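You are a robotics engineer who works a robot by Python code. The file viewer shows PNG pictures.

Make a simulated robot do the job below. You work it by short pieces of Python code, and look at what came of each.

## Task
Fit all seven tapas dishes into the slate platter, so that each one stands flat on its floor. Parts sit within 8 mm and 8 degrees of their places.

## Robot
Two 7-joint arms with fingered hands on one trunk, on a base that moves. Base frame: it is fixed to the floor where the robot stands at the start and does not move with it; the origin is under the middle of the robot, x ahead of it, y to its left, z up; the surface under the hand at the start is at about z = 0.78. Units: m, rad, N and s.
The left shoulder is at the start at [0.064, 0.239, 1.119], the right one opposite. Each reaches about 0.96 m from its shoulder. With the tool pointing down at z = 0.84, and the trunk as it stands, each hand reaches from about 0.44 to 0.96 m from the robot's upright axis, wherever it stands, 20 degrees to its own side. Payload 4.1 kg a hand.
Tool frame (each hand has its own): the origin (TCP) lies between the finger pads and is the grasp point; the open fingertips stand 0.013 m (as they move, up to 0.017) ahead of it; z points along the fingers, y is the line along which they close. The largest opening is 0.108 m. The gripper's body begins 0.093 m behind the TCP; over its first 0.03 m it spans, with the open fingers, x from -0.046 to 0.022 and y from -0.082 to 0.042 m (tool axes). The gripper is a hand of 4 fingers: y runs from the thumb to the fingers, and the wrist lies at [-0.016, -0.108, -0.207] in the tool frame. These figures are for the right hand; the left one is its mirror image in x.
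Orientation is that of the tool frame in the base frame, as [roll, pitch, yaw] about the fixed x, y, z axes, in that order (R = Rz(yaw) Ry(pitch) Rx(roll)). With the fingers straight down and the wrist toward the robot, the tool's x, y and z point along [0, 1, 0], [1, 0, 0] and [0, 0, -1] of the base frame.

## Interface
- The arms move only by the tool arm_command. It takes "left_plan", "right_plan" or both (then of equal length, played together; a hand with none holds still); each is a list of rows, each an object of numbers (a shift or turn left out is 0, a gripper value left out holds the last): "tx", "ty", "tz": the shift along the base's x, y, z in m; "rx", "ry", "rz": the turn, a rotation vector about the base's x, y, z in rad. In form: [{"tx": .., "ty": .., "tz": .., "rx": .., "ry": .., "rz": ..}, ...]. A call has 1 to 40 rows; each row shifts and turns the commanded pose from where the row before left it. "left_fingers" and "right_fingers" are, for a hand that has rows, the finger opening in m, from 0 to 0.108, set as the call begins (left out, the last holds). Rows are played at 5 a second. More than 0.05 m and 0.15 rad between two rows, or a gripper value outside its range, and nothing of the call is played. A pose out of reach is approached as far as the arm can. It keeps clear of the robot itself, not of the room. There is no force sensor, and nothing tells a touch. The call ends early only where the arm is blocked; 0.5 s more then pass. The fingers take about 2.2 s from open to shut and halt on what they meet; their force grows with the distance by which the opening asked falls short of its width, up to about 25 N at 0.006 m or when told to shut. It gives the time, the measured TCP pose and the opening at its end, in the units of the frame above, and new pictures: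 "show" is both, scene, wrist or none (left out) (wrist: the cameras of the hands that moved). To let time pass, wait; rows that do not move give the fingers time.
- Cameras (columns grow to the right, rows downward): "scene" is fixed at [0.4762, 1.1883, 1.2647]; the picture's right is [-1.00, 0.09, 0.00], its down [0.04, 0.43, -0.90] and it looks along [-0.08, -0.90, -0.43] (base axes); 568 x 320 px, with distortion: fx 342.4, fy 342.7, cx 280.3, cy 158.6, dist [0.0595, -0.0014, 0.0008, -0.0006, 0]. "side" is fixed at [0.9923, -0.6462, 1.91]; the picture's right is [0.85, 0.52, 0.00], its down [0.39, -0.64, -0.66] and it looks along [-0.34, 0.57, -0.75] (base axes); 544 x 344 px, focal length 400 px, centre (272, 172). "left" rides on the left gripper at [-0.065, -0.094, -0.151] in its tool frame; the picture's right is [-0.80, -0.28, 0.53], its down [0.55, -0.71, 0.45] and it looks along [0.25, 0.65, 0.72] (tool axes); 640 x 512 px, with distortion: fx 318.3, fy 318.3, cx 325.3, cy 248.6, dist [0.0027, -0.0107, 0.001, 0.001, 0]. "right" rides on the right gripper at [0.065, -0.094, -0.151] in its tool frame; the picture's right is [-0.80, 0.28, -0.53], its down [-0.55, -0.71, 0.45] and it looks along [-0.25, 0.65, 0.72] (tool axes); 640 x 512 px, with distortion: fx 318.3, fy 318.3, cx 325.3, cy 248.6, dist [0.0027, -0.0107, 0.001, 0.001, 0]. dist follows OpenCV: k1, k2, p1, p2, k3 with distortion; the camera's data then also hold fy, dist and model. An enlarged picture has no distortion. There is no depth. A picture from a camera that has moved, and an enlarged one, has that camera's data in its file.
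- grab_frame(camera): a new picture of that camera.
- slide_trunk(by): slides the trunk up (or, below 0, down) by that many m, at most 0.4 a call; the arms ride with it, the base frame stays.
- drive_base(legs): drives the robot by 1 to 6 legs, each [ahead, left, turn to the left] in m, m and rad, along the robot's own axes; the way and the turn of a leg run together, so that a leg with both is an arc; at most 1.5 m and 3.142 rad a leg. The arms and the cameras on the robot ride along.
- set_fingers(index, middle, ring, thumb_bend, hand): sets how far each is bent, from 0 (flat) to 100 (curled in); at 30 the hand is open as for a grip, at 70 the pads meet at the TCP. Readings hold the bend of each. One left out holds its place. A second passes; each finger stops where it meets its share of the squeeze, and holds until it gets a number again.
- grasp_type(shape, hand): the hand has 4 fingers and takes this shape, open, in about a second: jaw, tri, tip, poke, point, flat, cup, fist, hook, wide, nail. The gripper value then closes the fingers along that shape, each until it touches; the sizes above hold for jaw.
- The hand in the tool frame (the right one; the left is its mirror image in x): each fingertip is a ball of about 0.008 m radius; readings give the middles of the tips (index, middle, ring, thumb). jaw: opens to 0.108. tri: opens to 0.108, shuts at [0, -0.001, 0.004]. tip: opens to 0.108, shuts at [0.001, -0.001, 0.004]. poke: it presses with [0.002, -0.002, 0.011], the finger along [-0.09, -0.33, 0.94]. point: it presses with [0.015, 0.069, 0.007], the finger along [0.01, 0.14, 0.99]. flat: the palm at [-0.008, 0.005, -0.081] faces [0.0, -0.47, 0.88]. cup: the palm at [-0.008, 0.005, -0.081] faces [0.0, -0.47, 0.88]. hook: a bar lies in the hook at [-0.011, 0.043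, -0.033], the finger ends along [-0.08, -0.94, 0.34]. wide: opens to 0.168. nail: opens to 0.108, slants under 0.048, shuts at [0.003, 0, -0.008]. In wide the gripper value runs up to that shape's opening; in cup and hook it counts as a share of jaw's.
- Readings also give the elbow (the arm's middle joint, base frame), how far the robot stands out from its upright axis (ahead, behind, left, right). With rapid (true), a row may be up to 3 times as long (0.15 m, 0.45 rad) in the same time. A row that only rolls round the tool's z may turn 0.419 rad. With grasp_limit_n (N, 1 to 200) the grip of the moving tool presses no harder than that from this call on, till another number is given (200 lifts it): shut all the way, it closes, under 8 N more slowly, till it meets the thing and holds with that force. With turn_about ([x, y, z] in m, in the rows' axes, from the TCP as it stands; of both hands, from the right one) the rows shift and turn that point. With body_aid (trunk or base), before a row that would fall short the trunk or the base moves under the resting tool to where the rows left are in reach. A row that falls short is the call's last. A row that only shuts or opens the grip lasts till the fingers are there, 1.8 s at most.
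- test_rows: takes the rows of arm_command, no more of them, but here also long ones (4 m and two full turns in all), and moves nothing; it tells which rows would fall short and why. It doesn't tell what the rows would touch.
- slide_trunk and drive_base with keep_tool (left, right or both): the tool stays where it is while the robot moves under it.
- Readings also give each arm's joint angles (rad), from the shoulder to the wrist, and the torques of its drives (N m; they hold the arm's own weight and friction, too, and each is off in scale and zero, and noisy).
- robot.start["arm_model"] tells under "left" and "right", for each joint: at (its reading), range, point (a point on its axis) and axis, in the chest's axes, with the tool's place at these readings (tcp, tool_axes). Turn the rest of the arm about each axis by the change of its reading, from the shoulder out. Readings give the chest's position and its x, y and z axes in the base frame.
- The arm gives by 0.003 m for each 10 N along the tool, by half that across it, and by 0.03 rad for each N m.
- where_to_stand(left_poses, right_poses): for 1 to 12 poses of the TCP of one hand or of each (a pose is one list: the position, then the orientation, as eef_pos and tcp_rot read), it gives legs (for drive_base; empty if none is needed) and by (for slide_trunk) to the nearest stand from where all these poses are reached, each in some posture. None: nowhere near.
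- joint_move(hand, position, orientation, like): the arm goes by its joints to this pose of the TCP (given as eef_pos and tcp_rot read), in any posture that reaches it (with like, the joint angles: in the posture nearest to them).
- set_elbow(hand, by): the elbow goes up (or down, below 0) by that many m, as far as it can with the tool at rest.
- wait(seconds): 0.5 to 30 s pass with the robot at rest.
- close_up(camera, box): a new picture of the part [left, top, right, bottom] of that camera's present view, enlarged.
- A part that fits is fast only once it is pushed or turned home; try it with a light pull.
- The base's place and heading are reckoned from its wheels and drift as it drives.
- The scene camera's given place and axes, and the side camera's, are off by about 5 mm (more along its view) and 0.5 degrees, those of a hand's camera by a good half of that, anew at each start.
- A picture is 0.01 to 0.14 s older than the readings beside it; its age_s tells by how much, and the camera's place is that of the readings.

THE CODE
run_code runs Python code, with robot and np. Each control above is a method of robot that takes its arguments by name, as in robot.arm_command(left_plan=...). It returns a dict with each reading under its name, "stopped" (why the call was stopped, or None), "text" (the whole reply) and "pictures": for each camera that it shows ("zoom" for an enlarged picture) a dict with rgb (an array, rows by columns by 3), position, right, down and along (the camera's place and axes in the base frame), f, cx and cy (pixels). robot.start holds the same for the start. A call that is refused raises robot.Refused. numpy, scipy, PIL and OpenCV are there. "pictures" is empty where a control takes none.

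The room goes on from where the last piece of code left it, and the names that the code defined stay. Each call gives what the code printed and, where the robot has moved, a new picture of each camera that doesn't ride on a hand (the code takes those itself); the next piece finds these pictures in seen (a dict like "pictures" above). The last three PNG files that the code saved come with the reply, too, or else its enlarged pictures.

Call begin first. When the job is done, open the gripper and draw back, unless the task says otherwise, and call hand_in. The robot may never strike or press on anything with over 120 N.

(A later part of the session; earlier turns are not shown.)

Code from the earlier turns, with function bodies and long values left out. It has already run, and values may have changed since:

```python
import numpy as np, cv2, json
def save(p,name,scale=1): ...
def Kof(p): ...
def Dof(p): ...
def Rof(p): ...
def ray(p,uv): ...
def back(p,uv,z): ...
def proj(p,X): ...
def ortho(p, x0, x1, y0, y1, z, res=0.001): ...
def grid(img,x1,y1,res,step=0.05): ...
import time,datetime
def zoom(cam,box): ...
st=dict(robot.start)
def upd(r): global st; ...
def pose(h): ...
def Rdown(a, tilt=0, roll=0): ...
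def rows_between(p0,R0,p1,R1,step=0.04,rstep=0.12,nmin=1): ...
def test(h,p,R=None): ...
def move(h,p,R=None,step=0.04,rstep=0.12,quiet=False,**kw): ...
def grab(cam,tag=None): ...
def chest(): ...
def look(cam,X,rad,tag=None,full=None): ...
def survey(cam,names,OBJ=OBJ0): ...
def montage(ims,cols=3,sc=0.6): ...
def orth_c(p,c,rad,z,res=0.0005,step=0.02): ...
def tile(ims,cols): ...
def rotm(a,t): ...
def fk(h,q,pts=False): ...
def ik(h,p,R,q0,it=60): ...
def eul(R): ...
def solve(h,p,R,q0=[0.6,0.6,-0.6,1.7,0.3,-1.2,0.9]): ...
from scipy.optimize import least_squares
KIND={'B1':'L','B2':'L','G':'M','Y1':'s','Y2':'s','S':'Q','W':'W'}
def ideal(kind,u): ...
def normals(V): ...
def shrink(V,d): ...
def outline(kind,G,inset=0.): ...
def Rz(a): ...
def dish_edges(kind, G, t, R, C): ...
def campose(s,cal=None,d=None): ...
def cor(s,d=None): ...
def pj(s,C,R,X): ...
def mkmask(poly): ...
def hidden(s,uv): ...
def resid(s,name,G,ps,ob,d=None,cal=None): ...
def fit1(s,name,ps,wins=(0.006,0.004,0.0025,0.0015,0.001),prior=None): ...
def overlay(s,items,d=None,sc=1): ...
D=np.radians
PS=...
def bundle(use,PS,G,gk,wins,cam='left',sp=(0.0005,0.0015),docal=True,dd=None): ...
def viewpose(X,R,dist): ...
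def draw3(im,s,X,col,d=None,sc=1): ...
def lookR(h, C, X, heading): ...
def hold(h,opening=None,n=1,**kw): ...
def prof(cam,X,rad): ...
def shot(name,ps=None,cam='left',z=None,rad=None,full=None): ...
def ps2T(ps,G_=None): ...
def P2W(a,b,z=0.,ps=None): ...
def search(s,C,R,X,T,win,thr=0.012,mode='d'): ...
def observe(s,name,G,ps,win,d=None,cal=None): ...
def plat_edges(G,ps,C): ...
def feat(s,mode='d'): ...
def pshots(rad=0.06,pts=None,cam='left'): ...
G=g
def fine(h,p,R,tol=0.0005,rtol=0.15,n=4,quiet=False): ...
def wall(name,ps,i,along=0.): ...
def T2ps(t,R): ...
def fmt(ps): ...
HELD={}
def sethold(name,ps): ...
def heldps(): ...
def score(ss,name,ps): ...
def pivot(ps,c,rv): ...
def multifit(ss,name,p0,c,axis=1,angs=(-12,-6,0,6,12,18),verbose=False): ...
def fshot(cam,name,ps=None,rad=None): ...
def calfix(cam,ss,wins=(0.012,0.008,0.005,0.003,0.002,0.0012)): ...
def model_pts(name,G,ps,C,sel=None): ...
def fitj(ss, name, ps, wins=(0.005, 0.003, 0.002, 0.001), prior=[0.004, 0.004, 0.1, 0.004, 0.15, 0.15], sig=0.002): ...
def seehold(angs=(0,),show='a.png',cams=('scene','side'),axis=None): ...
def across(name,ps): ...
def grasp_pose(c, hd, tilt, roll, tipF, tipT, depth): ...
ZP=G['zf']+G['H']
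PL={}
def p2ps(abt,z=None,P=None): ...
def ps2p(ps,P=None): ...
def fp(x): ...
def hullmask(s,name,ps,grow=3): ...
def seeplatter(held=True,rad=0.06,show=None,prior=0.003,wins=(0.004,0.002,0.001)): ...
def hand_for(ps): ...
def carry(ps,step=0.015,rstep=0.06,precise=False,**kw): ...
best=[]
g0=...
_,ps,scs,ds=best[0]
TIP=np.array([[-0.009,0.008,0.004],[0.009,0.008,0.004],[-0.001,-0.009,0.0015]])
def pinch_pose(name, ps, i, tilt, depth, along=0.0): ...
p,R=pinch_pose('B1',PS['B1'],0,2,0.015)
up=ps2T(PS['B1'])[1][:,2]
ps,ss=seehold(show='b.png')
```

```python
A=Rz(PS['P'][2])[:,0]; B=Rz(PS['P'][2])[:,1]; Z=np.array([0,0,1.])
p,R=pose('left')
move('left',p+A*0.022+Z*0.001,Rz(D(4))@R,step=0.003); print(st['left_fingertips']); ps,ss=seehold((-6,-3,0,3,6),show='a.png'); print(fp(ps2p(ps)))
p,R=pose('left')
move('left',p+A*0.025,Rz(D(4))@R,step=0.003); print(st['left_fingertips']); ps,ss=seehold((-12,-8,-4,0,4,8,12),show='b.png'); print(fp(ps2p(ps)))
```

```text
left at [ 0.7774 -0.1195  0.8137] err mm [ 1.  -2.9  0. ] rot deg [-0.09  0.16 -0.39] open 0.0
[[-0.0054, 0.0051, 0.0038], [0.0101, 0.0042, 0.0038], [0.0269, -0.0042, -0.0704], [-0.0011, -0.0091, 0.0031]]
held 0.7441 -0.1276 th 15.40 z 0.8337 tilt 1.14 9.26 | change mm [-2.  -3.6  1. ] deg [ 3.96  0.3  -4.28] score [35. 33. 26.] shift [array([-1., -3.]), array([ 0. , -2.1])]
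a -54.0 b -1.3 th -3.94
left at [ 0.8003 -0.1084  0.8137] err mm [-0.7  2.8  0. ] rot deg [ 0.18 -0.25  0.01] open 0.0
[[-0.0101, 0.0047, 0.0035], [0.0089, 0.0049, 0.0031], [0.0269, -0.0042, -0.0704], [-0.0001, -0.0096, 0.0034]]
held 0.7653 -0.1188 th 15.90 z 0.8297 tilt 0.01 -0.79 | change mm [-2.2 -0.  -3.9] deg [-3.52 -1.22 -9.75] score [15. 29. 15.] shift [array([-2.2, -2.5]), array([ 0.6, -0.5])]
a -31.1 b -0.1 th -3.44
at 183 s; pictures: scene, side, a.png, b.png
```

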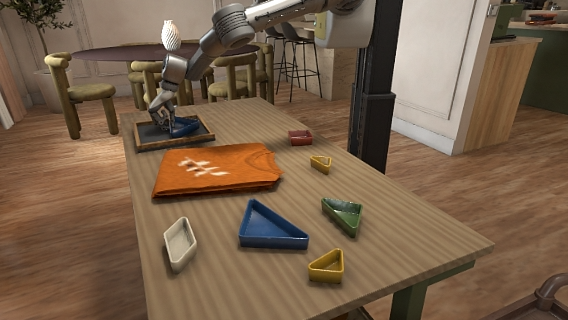

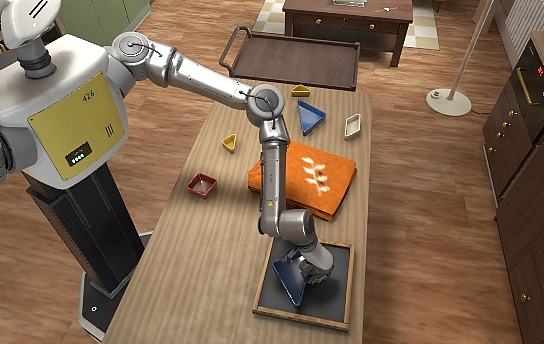

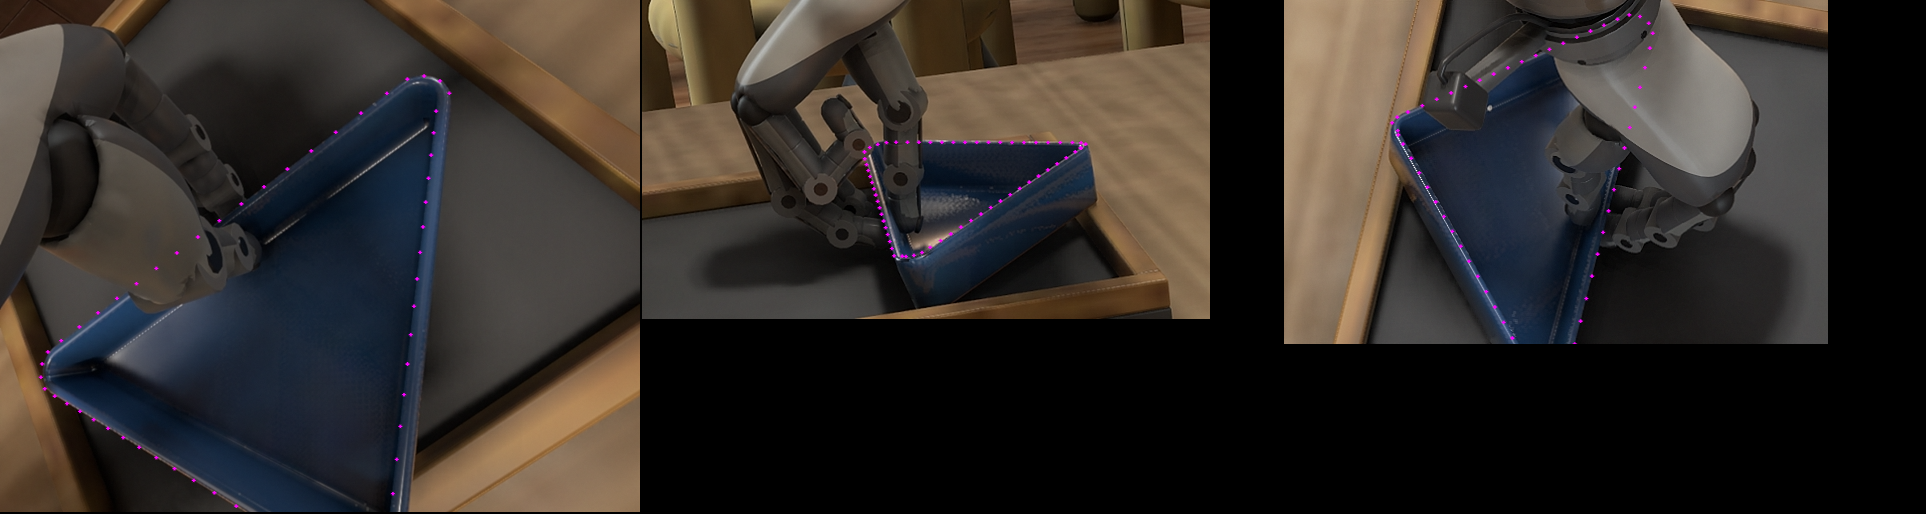

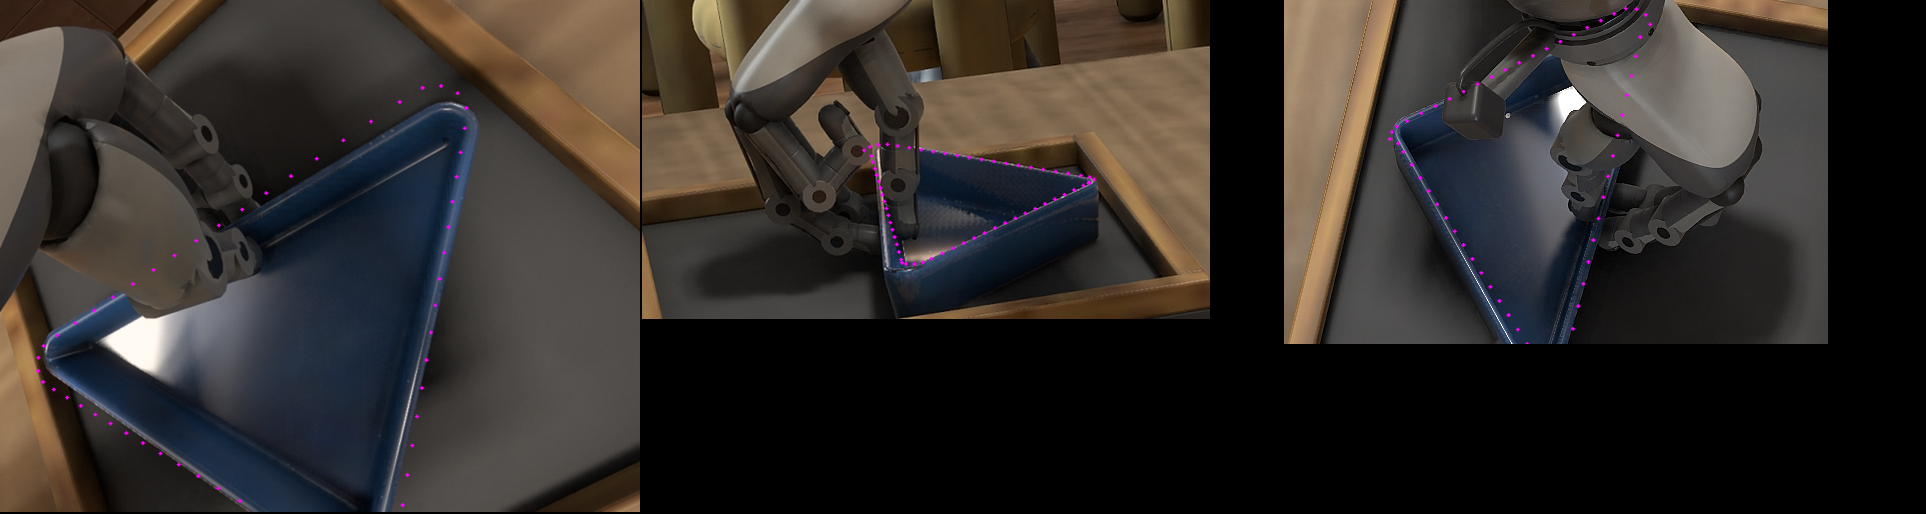

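```python
rng=np.random.default_rng(0)
def gfit(ss,name,p0,c,sr=(2,5,4),st_=0.002,n=14,prior=[.004,.004,.1,.004,.15,.15],wins=(0.005,0.003,0.0015,0.001),axes=None):
    # random starts: turns about the grip point c (dish axes) and small shifts
    best=[]
    for i in range(n):
        if len(p0)==6:
            q=pivot(p0,c,D(np.array(sr))*rng.normal(size=3)*(i>0)); q[[0,1,3]]+=st_*rng.normal(size=3)*(i>0)
        else:
            q=np.array(p0); q[:2]+=st_*rng.normal(size=2)*(i>0); q[2]+=D(sr[2])*rng.normal()*(i>0)
        ps,scs,ds=fitj(ss,name,q,wins=wins,prior=prior,sig=0.0015); best.append((scs[0]*1.5+sum(scs[1:]),ps,scs,ds))
    best.sort(key=lambda x:-x[0])
    b=best[0]
    for _ in range(1):
        ps,scs,ds=fitj(ss,name,b[1],wins=(0.003,0.0015,0.001),prior=prior,sig=0.0015)
        if scs[0]*1.5+sum(scs[1:])>b[0]: b=(0,ps,scs,ds)
    return b[1:]
def seehold(show='a.png',cams=('scene','side'),p0=None,**kw):
    name=HELD['name']; pp=heldps(); p0=pp if p0 is None else p0
    s=shot(name,pp); s['tag']='held'; ss=[s]+[fshot(c,name,pp,0.085 if KIND[name]=='L' else None) for c in cams]
    ps,scs,ds=gfit(ss,name,p0,pose('left')[0],**kw); sethold(name,ps); ps=heldps()
    print('held',fmt(ps),'| change mm',((ps-pp)[[0,1,3]]*1000).round(1),'deg',np.degrees((ps-pp)[[2,4,5]]).round(2),'score',np.round(scs),'shift',[(d[:2]*1000).round(1) for d in ds if d is not None])
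    if show: save(tile([overlay(s,[(name,ps)],d) for s,d in zip(ss,ds)],3),show)
    return ps,ss
t0=time.time()
q=heldps(); q[3]=ZP+0.001; q[4:]=0; ps,ss=seehold(p0=q); print(fp(ps2p(ps)),time.time()-t0)
p,R=pose('left'); move('left',p+Z*0.006,R,step=0.002); hold('left',None,3)
ps,ss=seehold(show='b.png'); print(st['left_fingertips'])
```

```text
held 0.7642 -0.1177 th 12.67 z 0.8272 tilt -0.15 0.75 | change mm [-1.1  1.2 -2.5] deg [-3.23 -0.16  1.54] score [37. 38. 26.] shift [array([-1. , -0.7]), array([ 1.1, -1.5])]
a -31.8 b 1.3 th -6.67 28.127076625823975
left at [ 0.8013 -0.1082  0.8205] err mm [1.  0.2 0.8] rot deg [-0.11 -0.03  0.06] open 0.0
held 0.7647 -0.1185 th 13.81 z 0.8329 tilt -2.23 0.57 | change mm [-0.5 -0.8 -0.8] deg [ 1.08 -1.97 -0.18] score [45. 36. 25.] shift [array([-1.1, -1.7]), array([ 1.8, -2. ])]
[[-0.009, 0.0055, 0.0042], [0.0089, 0.0049, 0.0031], [0.0269, -0.0042, -0.0704], [-0.0001, -0.0096, 0.0034]]
at 185 s; pictures: scene, side, a.png, b.png
```

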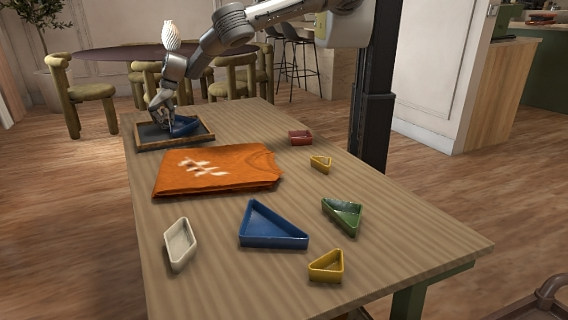

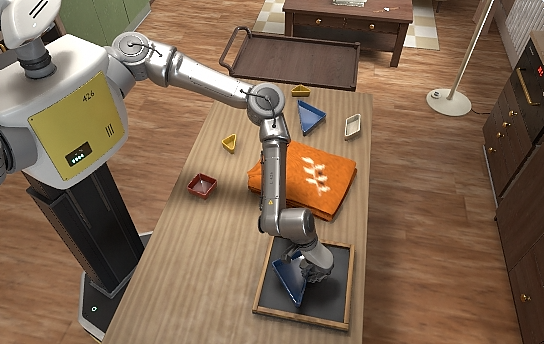

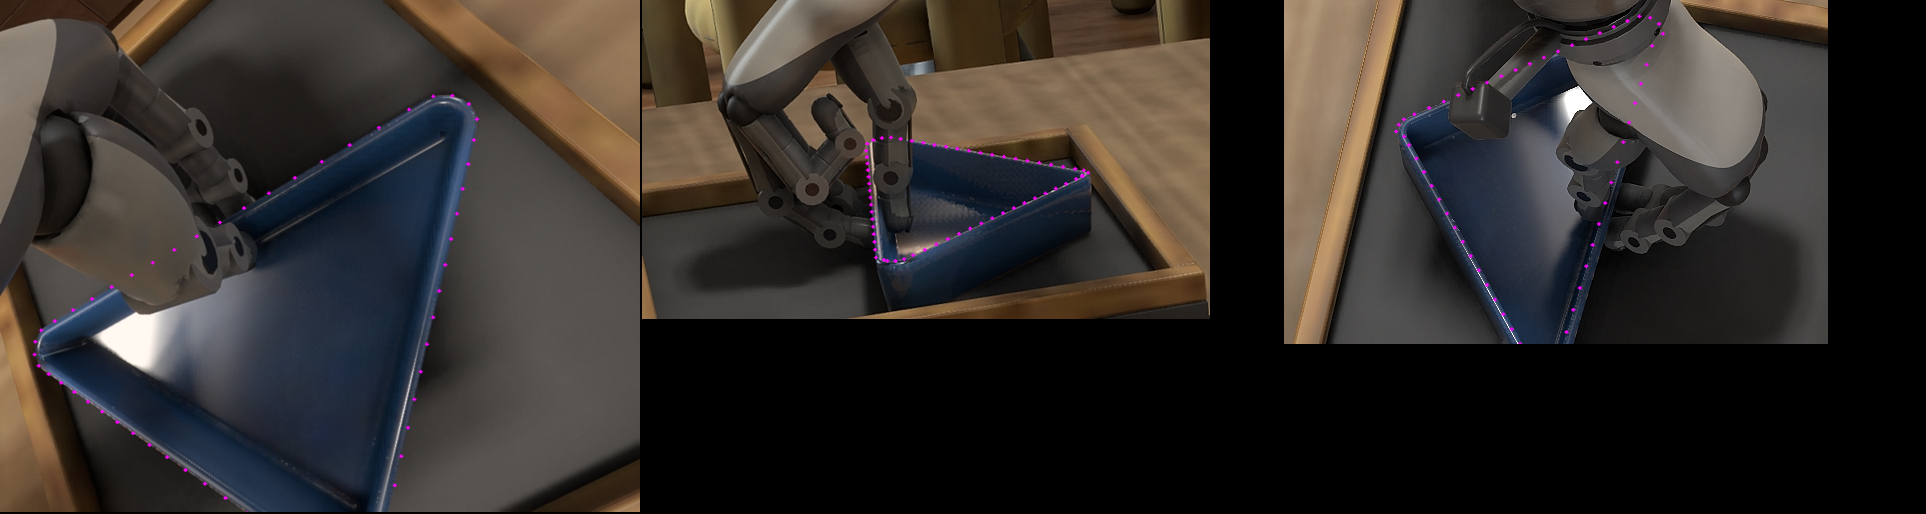

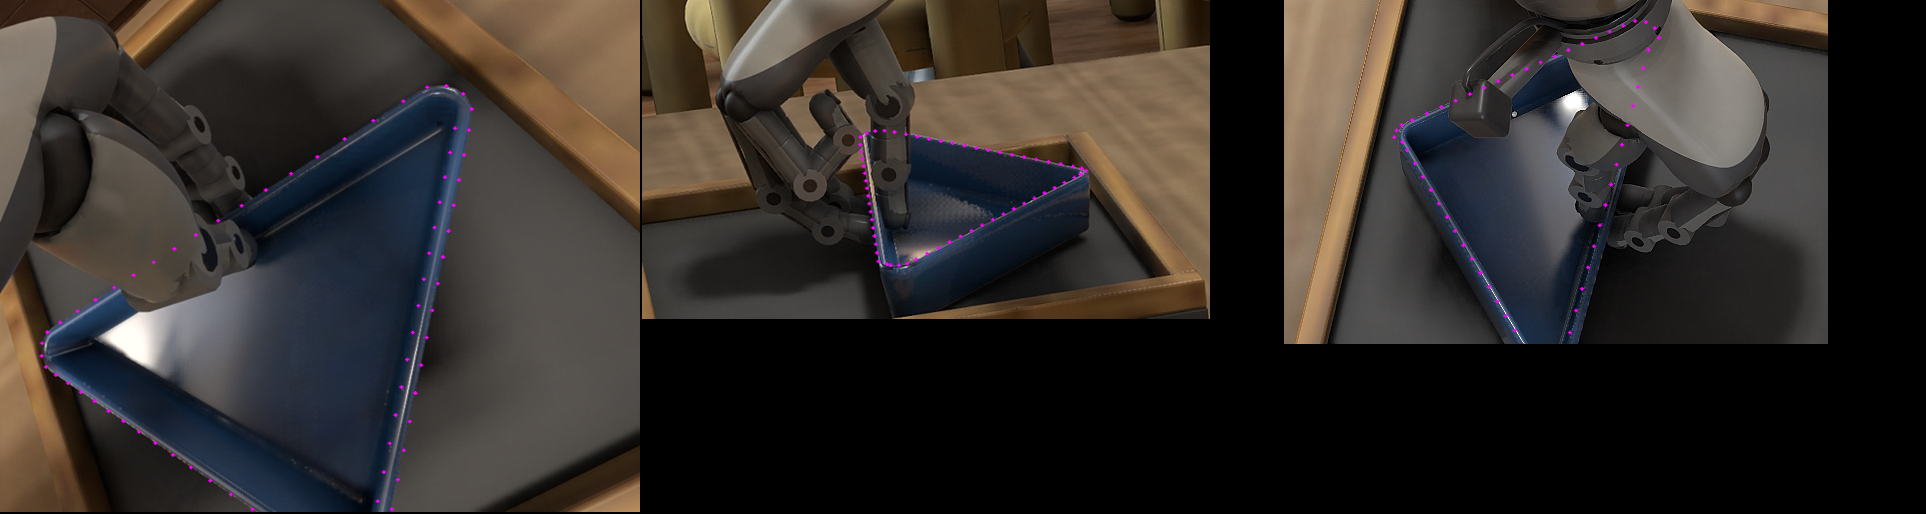

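```python
upd(robot.wait(seconds=8))
ps,ss=seehold(show=None,n=4); print(st['left_fingertips'])
p,R=pose('left')
for d in(0.03,0,0.03,0,0.03): move('left',p+A*d,R,step=0.01,quiet=True)
ps,ss=seehold(show='b.png',n=6); print(st['left_fingertips'],fp(ps2p(ps)))
```

```text
held 0.7649 -0.1194 th 12.61 z 0.8344 tilt -3.08 1.06 | change mm [ 0.1 -0.9  1.6] deg [-1.2  -0.85  0.49] score [33. 38. 29.] shift [array([-1.2, -3.5]), array([ 0.9, -1.4])]
[[-0.0112, 0.0049, 0.0036], [0.0078, 0.005, 0.0029], [0.0269, -0.0042, -0.0704], [-0.001, -0.0101, 0.0027]]
held 0.7924 -0.1093 th 12.92 z 0.8328 tilt -2.98 0.13 | change mm [-2.4  0.2 -0.7] deg [ 0.26  0.16 -0.87] score [24. 36. 25.] shift [array([ 1. , -2.7]), array([-1.9, -0.6])]
[[-0.0115, 0.0051, 0.0046], [0.0078, 0.005, 0.0029], [0.0269, -0.0042, -0.0704], [-0.0015, -0.0098, 0.003]] a -2.4 b -0.1 th -6.42
at 200 s; pictures: scene, side, b.png
```

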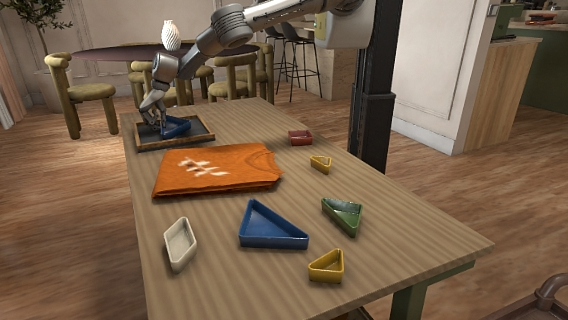

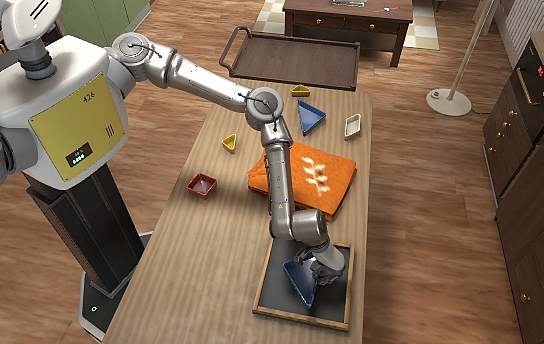

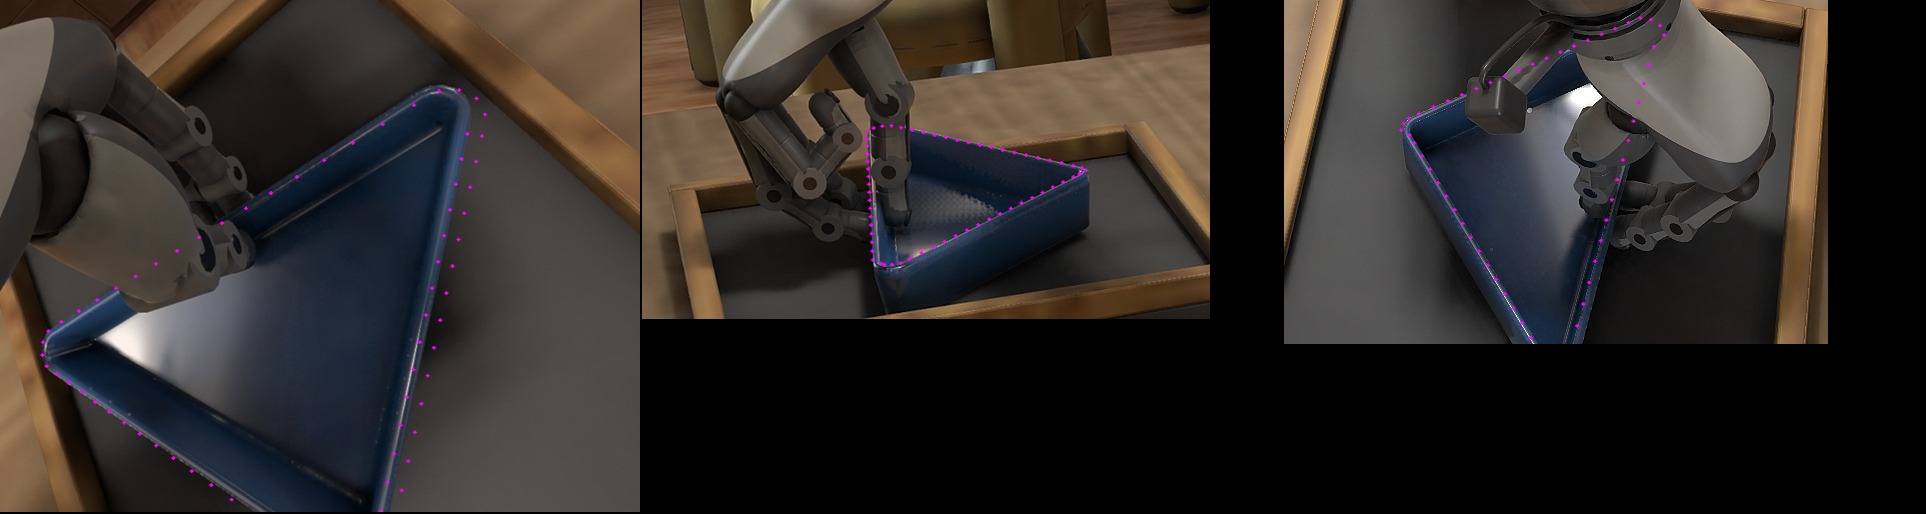

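```python
p,R=pose('left')
move('left',p+A*0.036+Z*0.0,Rz(D(5))@R,step=0.006)
p,R=pose('left'); p[2]=0.8125; move('left',p,R,step=0.002)
hold('left',0.02,2); print(st['left_fingertips'])
move('left',pose('left')[0]+Z*0.035,step=0.008)
def overview(a=0.0,b=0.0,hd=0,z=0.98):
    R=Rdown(np.degrees(PS['P'][2])+hd); return P2W(a,b,0)*[1,1,0]+R@np.array([0.065,0.02,0])*[1,1,0]+Z*z,R
def seedish(name,guess,sr=4,st_=0.003,n=8,show='a.png',others=True,full=None):
    s=shot(name,guess,full=full)
    if others: s['occ']={}
    pr=[.01,.01,.2,.0004][:len(guess)]
    ps,scs,ds=gfit([s],name,np.array(guess),None,sr=(0,0,sr),st_=st_,n=n,prior=pr,wins=(0.006,0.003,0.0015,0.001))
    print(name,fmt(ps),'score',np.round(scs),'in platter:',fp(ps2p(ps)))
    if show: save(overlay(s,[(name,ps)],sc=1.2),show)
    return ps,s
move('left',*overview(0.03,0,-10,0.96))
PL['B1']=np.array([0.035,0,-1.])
PS['P']=seeplatter(held=False)
ps,s=seedish('B1',p2ps(PL['B1'])); PL['B1']=ps2p(ps)
```

```text
left at [ 0.8633 -0.0861  0.8195] err mm [-2.   0.5  0.2] rot deg [-0.16  0.13 -0.13] open 0.0
left at [ 0.8651 -0.0862  0.8132] err mm [ 1.8 -0.1  0.7] rot deg [ 0.11  0.04 -0.06] open 0.0
[[-0.0098, 0.0168, 0.0041], [0.0095, 0.0177, 0.004], [0.0267, -0.0088, -0.0596], [0.0012, -0.0188, 0.0025]]
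left at [ 0.8637 -0.087   0.8478] err mm [-1.  -1.  -0.2] rot deg [0. 0. 0.] open 0.0208
left at [ 0.8329 -0.0286  0.9597] err mm [ 0.8  2.5 -0.3] rot deg [-0.27 -0.14  0.47] open 0.0208
platter 0.7952 -0.1090 th 19.30 change mm [ 0.5 -0.6] 91 0.04 4
B1 0.8298 -0.0999 th 19.28 z 0.8252 score [48.] in platter: a 35.7 b -2.9 th -0.02
at 208 s; pictures: scene, side, a.png
```

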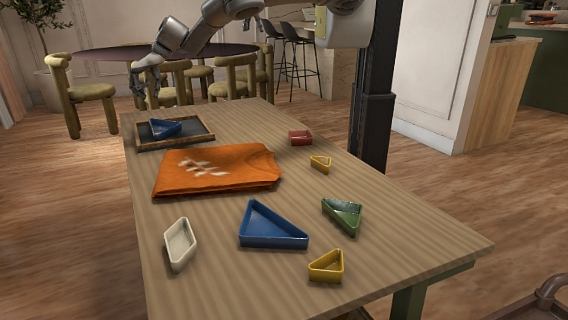

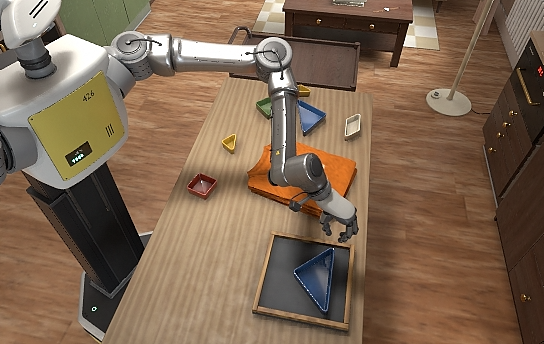

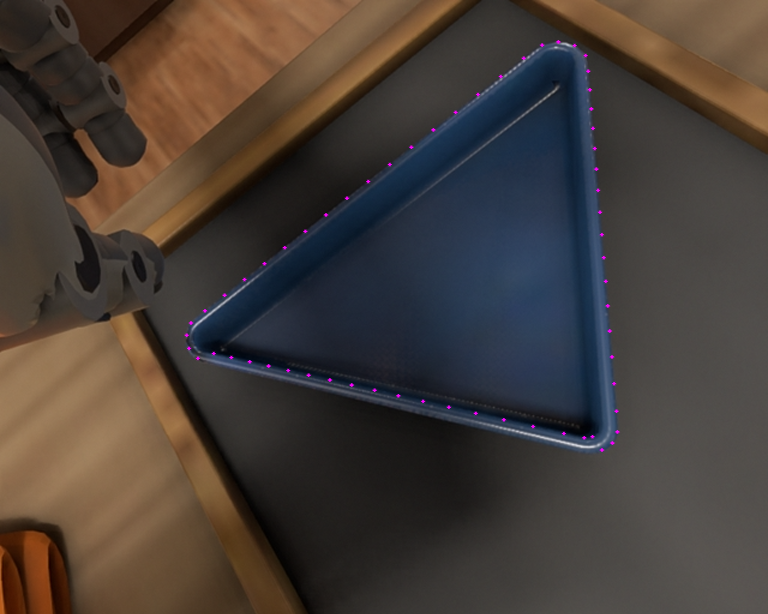

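```python
def thumb(): 
    p,R=pose('left'); return p+R@np.array(st['left_fingertips'][3])
def tiptarget(X,R,i=3): return np.array(X)-R@np.array(st['left_fingertips'][i])
def seeflat(name,show='a.png',n=5,sr=2,st_=0.002,guess=None,plat=True):
    if guess is not None: PL[name]=np.array(guess,float)
    ps,s=seedish(name,p2ps(PL[name])[:4],sr=sr,st_=st_,n=n,show=show); PL[name]=ps2p(ps)
    if plat:
        Pn=seeplatter(held=False,prior=0.0015); print('   against this view of the frame:',fp(ps2p(ps,Pn)))
    return ps
hd=np.degrees(PS['P'][2]); R=Rdown(hd,-10)
w,_=wall('B1',p2ps(PL['B1']),0); X=w-A*(0.002+0.008+0.005); X[2]=ZP-0.008
p=tiptarget(X,R); print('finger depth',(ZP-(p+R@st['left_fingertips'][0])[2])*1000)
move('left',p+Z*0.03,R,step=0.02); fine('left',p+Z*0.03,R,tol=0.001,rtol=0.5,n=2); move('left',p,R,step=0.008); fine('left',p,R,tol=0.001,rtol=0.5,n=2)
seeflat('B1',show=None,plat=False); th0=thumb(); print(fp(ps2p([*th0[:2],0])))
move('left',p+A*0.040+B*0.0025,R,step=0.004)
seeflat('B1',guess=PL['B1']+[0.035,0.002,0]); print('thumb',fp(ps2p([*thumb()[:2],0])))
```

```text
finger depth 3.393817279876865
left at [ 0.8677 -0.0892  0.8524] err mm [-0.2 -1.3 -0.5] rot deg [ 0.29 -0.14 -0.38] open 0.0208
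fine 1 [ 0.8688 -0.0899  0.8535] err mm [ 0.9 -2.   0.6] rot [-0.22  0.1   0.08]
left at [ 0.8679 -0.0872  0.8228] err mm [ 0.   0.7 -0.1] rot deg [0.45 0.09 0.02] open 0.0208
fine 0 [ 0.8679 -0.0872  0.8228] err mm [ 0.   0.7 -0.1] rot [0.45 0.09 0.02]
B1 0.8294 -0.1002 th 19.33 z 0.8268 score [30.] in platter: a 35.2 b -3.0 th 0.03
a 57.8 b -2.2 th -19.30
left at [ 0.9045 -0.073   0.8226] err mm [-0.3 -0.7 -0.3] rot deg [-0.23 -0.02 -0.09] open 0.0196
B1 0.8677 -0.0863 th 21.98 z 0.8233 score [35.] in platter: a 76.0 b -2.6 th 2.68
platter 0.7949 -0.1075 th 19.38 change mm [-0.3  1.5] 2 0.02 1
   against this view of the frame: a 75.8 b -4.2 th 2.60
thumb a 98.2 b -1.8 th -19.30
at 215 s; pictures: scene, side, a.png
```

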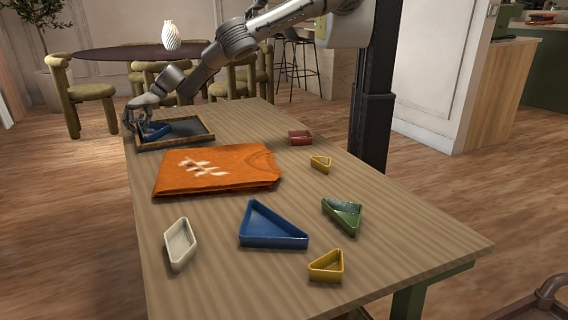

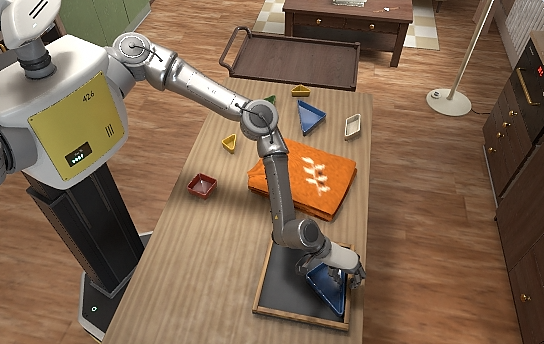

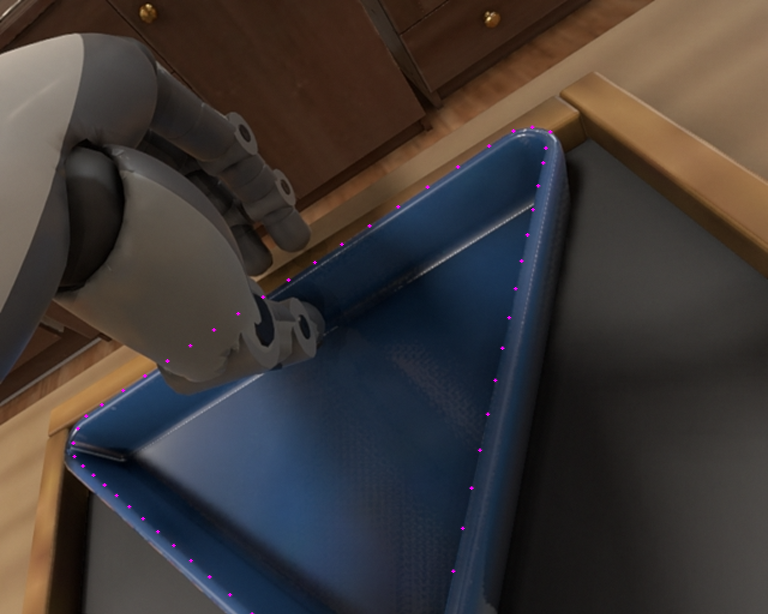

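```python
def rob(r,fs): return np.sign(r)*fs*np.sqrt(np.log1p((r/fs)**2))
def fitj(ss,name,ps,wins=(0.005,0.003,0.002,0.001),prior=[.004,.004,.1,.004,.15,.15],sig=0.002,p0=None,wfix=0.4):
    n=len(ps); cams=sorted({s['cam'] for s in ss}-{'left'}); x=np.r_[ps,np.zeros(2*len(cams))]; p0=np.array(ps if p0 is None else p0)
    def dd_(x,s):
        if s['cam']=='left': return None
        i=n+2*cams.index(s['cam']); return np.r_[x[i:i+2],0,0,0,0]
    for w in wins:
        obs=[observe(s,name,G,x[:n],w,dd_(x,s)) for s in ss]; fs=max(0.25,w*200)
        f=lambda x: np.concatenate([rob(resid(s,name,G,x[:n],o,dd_(x,s)),fs)*(1 if s['cam']=='left' else wfix) for s,o in zip(ss,obs)]+[(x[:n]-p0)/np.array(prior[:n])*0.5,x[n:]/sig*0.5])
        x=least_squares(f,x,x_scale=np.r_[np.array([1,1,15,1,15,15][:n]),np.ones(2*len(cams))]*1e-3,max_nfev=8).x
    scs=[np.exp(-(resid(s,name,G,x[:n],observe(s,name,G,x[:n],0.001,dd_(x,s)),dd_(x,s))/0.35)**2).sum() for s in ss]
    return x[:n],scs,[dd_(x,s) for s in ss]
def fit1(s,name,ps,wins=(0.006,0.004,0.0025,0.0015,0.001),prior=None):
    ss=s if isinstance(s,list) else [s]; ps=np.array(ps,float); p0=ps.copy()
    for w in wins:
        obs=[observe(x,name,G,ps,w) for x in ss]; fs=max(0.25,w*200)
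        f=lambda p: np.concatenate([rob(resid(x,name,G,p,o),fs) for x,o in zip(ss,obs)]+[(p-p0)/(np.array(prior) if prior is not None else 1.)])
        ps=least_squares(f,ps,x_scale=np.array([1,1,15,1,15,15][:len(ps)])*1e-3,max_nfev=10).x
    r=f(ps)[:-len(ps)]
    return ps,len(r),float(np.median(np.abs(r))) if len(r) else 9
def gfit(ss,name,p0,c,sr=(2,5,4),st_=0.002,n=10,prior=[.004,.004,.1,.003,.15,.15],wins=(0.005,0.003,0.0015,0.001),verbose=False):
    best=[]
    for i in range(n):
        if len(p0)==6:
            q=pivot(p0,c,D(np.array(sr))*rng.normal(size=3)*(i>0)); q[[0,1]]+=st_*rng.normal(size=2)*(i>0)
        else:
            q=np.array(p0); q[:2]+=st_*rng.normal(size=2)*(i>0); q[2]+=D(sr[2])*rng.normal()*(i>0)
        ps,scs,ds=fitj(ss,name,q,wins=wins[i%2:],prior=prior,sig=0.002,p0=p0); best.append((scs[0]+0.4*sum(scs[1:]),ps,scs,ds))
    best.sort(key=lambda x:-x[0])
    if verbose:
        for b in best[:5]: print('   ',fmt(b[1]),np.round(b[2]))
    return best[0][1:]
def seedish(name,guess,sr=4,st_=0.003,n=8,show='a.png',full=None,verbose=False):
    s=shot(name,guess,full=full)
    ps,scs,ds=gfit([s],name,np.array(guess),None,sr=(0,0,sr),st_=st_,n=n,prior=[.01,.01,.2,.00005][:len(guess)],wins=(0.006,0.003,0.0015,0.001),verbose=verbose)
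    print(name,fmt(ps),'score',np.round(scs),'in platter:',fp(ps2p(ps)))
    if show: save(overlay(s,[(name,ps)],sc=1.2),show)
    return ps,s
ps,s=seedish('B1',p2ps([0.071,-0.001,2]),n=12,verbose=True)
```

```text
0.8632 -0.0894 th 22.23 z 0.8252 [28.]
    0.8632 -0.0894 th 22.22 z 0.8252 [28.]
    0.8647 -0.0859 th 22.19 z 0.8252 [22.]
    0.8647 -0.0859 th 22.19 z 0.8252 [21.]
    0.8647 -0.0859 th 22.19 z 0.8252 [21.]
B1 0.8632 -0.0894 th 22.23 z 0.8252 score [28.] in platter: a 70.7 b -4.0 th 2.93
at 215 s; pictures: a.png
```

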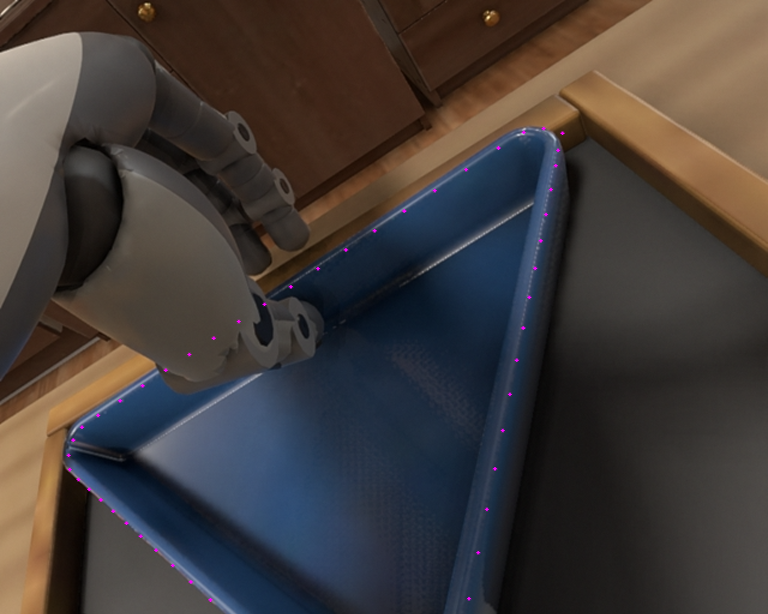

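```python
sclose=s; pcl,Rcl=pose('left')
move('left',pcl-A*0.003,Rcl,step=0.003); move('left',pcl-A*0.003+Z*0.04,Rcl,step=0.01)
move('left',*overview(0.06,0,-10,0.96))
PL['B1']=np.array([0.073,-0.001,2.8]); Pn=seeplatter(held=False)
ps,s=seedish('B1',p2ps(PL['B1']),verbose=True); PL['B1']=ps2p(ps,Pn); print(fp(PL['B1']))
save(overlay(sclose,[('B1',ps)],sc=2),'b.png')
print(fitj([sclose],'B1',ps,wins=(0.002,0.001),prior=[.01,.01,.2,.003])[:2])
```

```text
left at [ 0.9015 -0.0718  0.8234] err mm [-0.2  2.2  0.8] rot deg [ 0.04 -0.11  0.  ] open 0.0226
left at [ 0.9013 -0.076   0.8628] err mm [-0.4 -2.   0.2] rot deg [ 0.04 -0.11  0.  ] open 0.0221
left at [ 0.8631 -0.023   0.9618] err mm [ 2.1 -1.2  1.8] rot deg [ 0.05  0.04 -0.  ] open 0.0222
platter 0.7953 -0.1079 th 19.41 change mm [0.1 1.2] 40 0.12 4
    0.8655 -0.0870 th 22.00 z 0.8252 [39.]
    0.8655 -0.0870 th 22.00 z 0.8252 [39.]
    0.8655 -0.0870 th 22.00 z 0.8252 [39.]
    0.8655 -0.0870 th 22.00 z 0.8252 [39.]
    0.8655 -0.0870 th 22.00 z 0.8252 [39.]
B1 0.8655 -0.0870 th 22.00 z 0.8252 score [39.] in platter: a 73.6 b -2.5 th 2.70
a 73.1 b -3.6 th 2.59
(array([ 0.86478945, -0.08626548,  0.38420302,  0.82633446]), [np.float64(32.482762207513744)])
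at 218 s; pictures: scene, side, a.png, b.png
```

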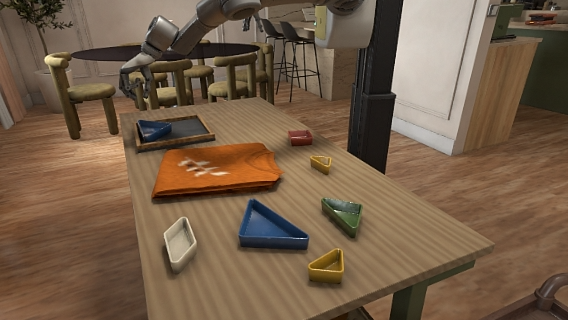

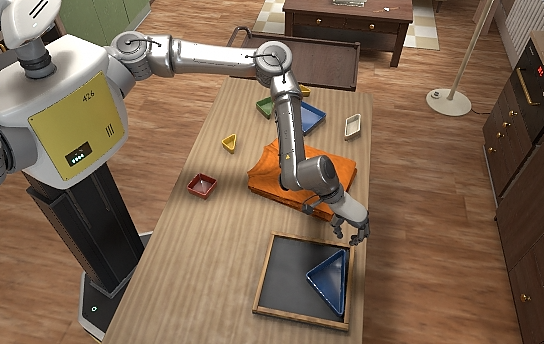

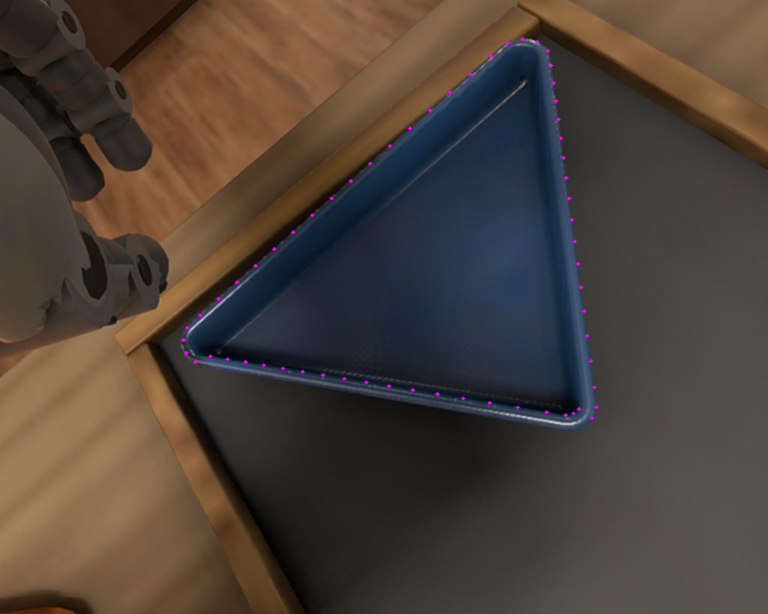

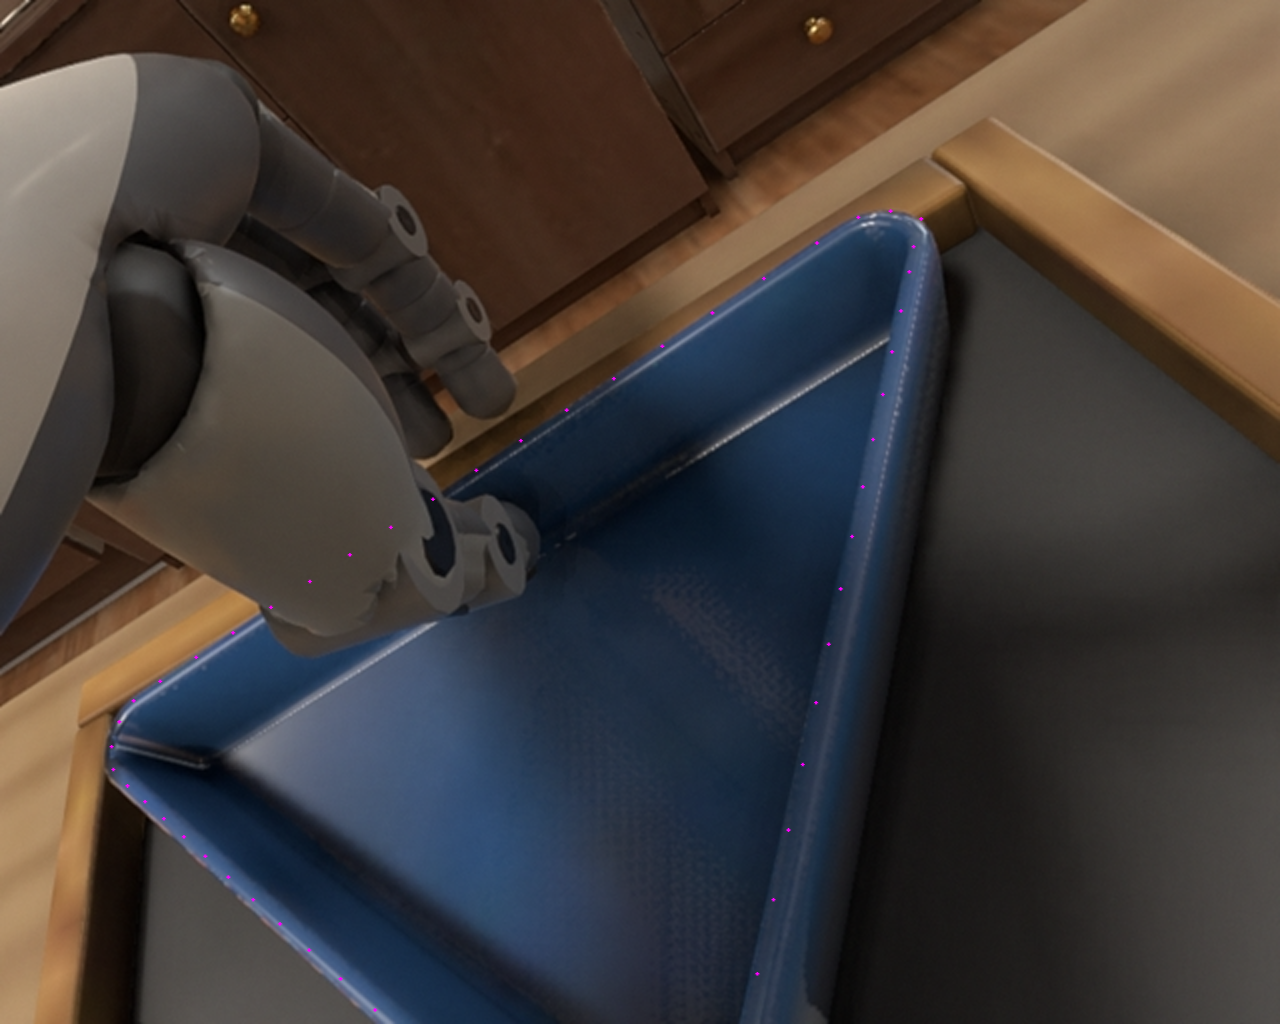

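```python
G['H']=0.032; ZP=0.826
def seedish(name,guess,sr=4,st_=0.003,n=8,show='a.png',full=None,verbose=False,zs=0.0007):
    s=shot(name,guess,full=full)
    ps,scs,ds=gfit([s],name,np.array(guess),None,sr=(0,0,sr),st_=st_,n=n,prior=[.01,.01,.2,zs][:len(guess)],wins=(0.006,0.003,0.0015,0.001),verbose=verbose)
    print(name,fmt(ps),'score',np.round(scs),'in platter:',fp(ps2p(ps)))
    if show: save(overlay(s,[(name,ps)],sc=1.2),show)
    return ps,s
def thumbpush(start,end,hd_rel,depth=0.008,tilt=-10,back=0.003,lift=0.04):
    # start,end: thumb middle in platter coordinates (m)
    R=Rdown(np.degrees(PS['P'][2])+hd_rel,tilt)
    p0=tiptarget(P2W(*start,ZP-depth),R); p1=tiptarget(P2W(*end,ZP-depth),R)
    move('left',p0+Z*0.03,R,step=0.02,quiet=True); fine('left',p0+Z*0.03,R,tol=0.001,rtol=0.6,n=2,quiet=True)
    move('left',p0,R,step=0.007,quiet=True); fine('left',p0,R,tol=0.001,rtol=0.6,n=2,quiet=True)
    move('left',p1,R,step=0.002,quiet=True); th=thumb(); print('thumb ends at',fp(ps2p([*th[:2],PS['P'][2]])),'depth',round((ZP-th[2])*1000,1))
    d=(p1-p0)/np.linalg.norm(p1-p0); p=pose('left')[0]
    move('left',p-d*back,R,step=0.003,quiet=True); move('left',p-d*back+Z*lift,R,step=0.01,quiet=True)
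def survey_platter(names=None,at=(0.03,0,-10,0.98),show='a.png',sr=2,st_=0.002,n=5):
    move('left',*overview(*at),quiet=True); Pn=seeplatter(held=False); PS['P']=Pn; items=[('P',Pn)]
    for nm in names or list(PL):
        ps,s=seedish(nm,p2ps(PL[nm]),sr=sr,st_=st_,n=n,show=None); PL[nm]=ps2p(ps); items.append((nm,ps))
    s=shot('P')
    if show: save(overlay(s,items,sc=1.6),show)
    return s
thumbpush((0.094,0.003),(0.1062,0.0045),0)
survey_platter(at=(0.05,0,-10,0.98));
```

```text
thumb ends at a 104.0 b 3.1 th 0.00 depth 8.0
platter 0.7931 -0.1082 th 19.27 change mm [-2.   0.8] 42 0.17 4
B1 0.8687 -0.0842 th 21.58 z 0.8269 score [49.] in platter: a 79.3 b -2.3 th 2.31
at 228 s; pictures: scene, side, a.png
```

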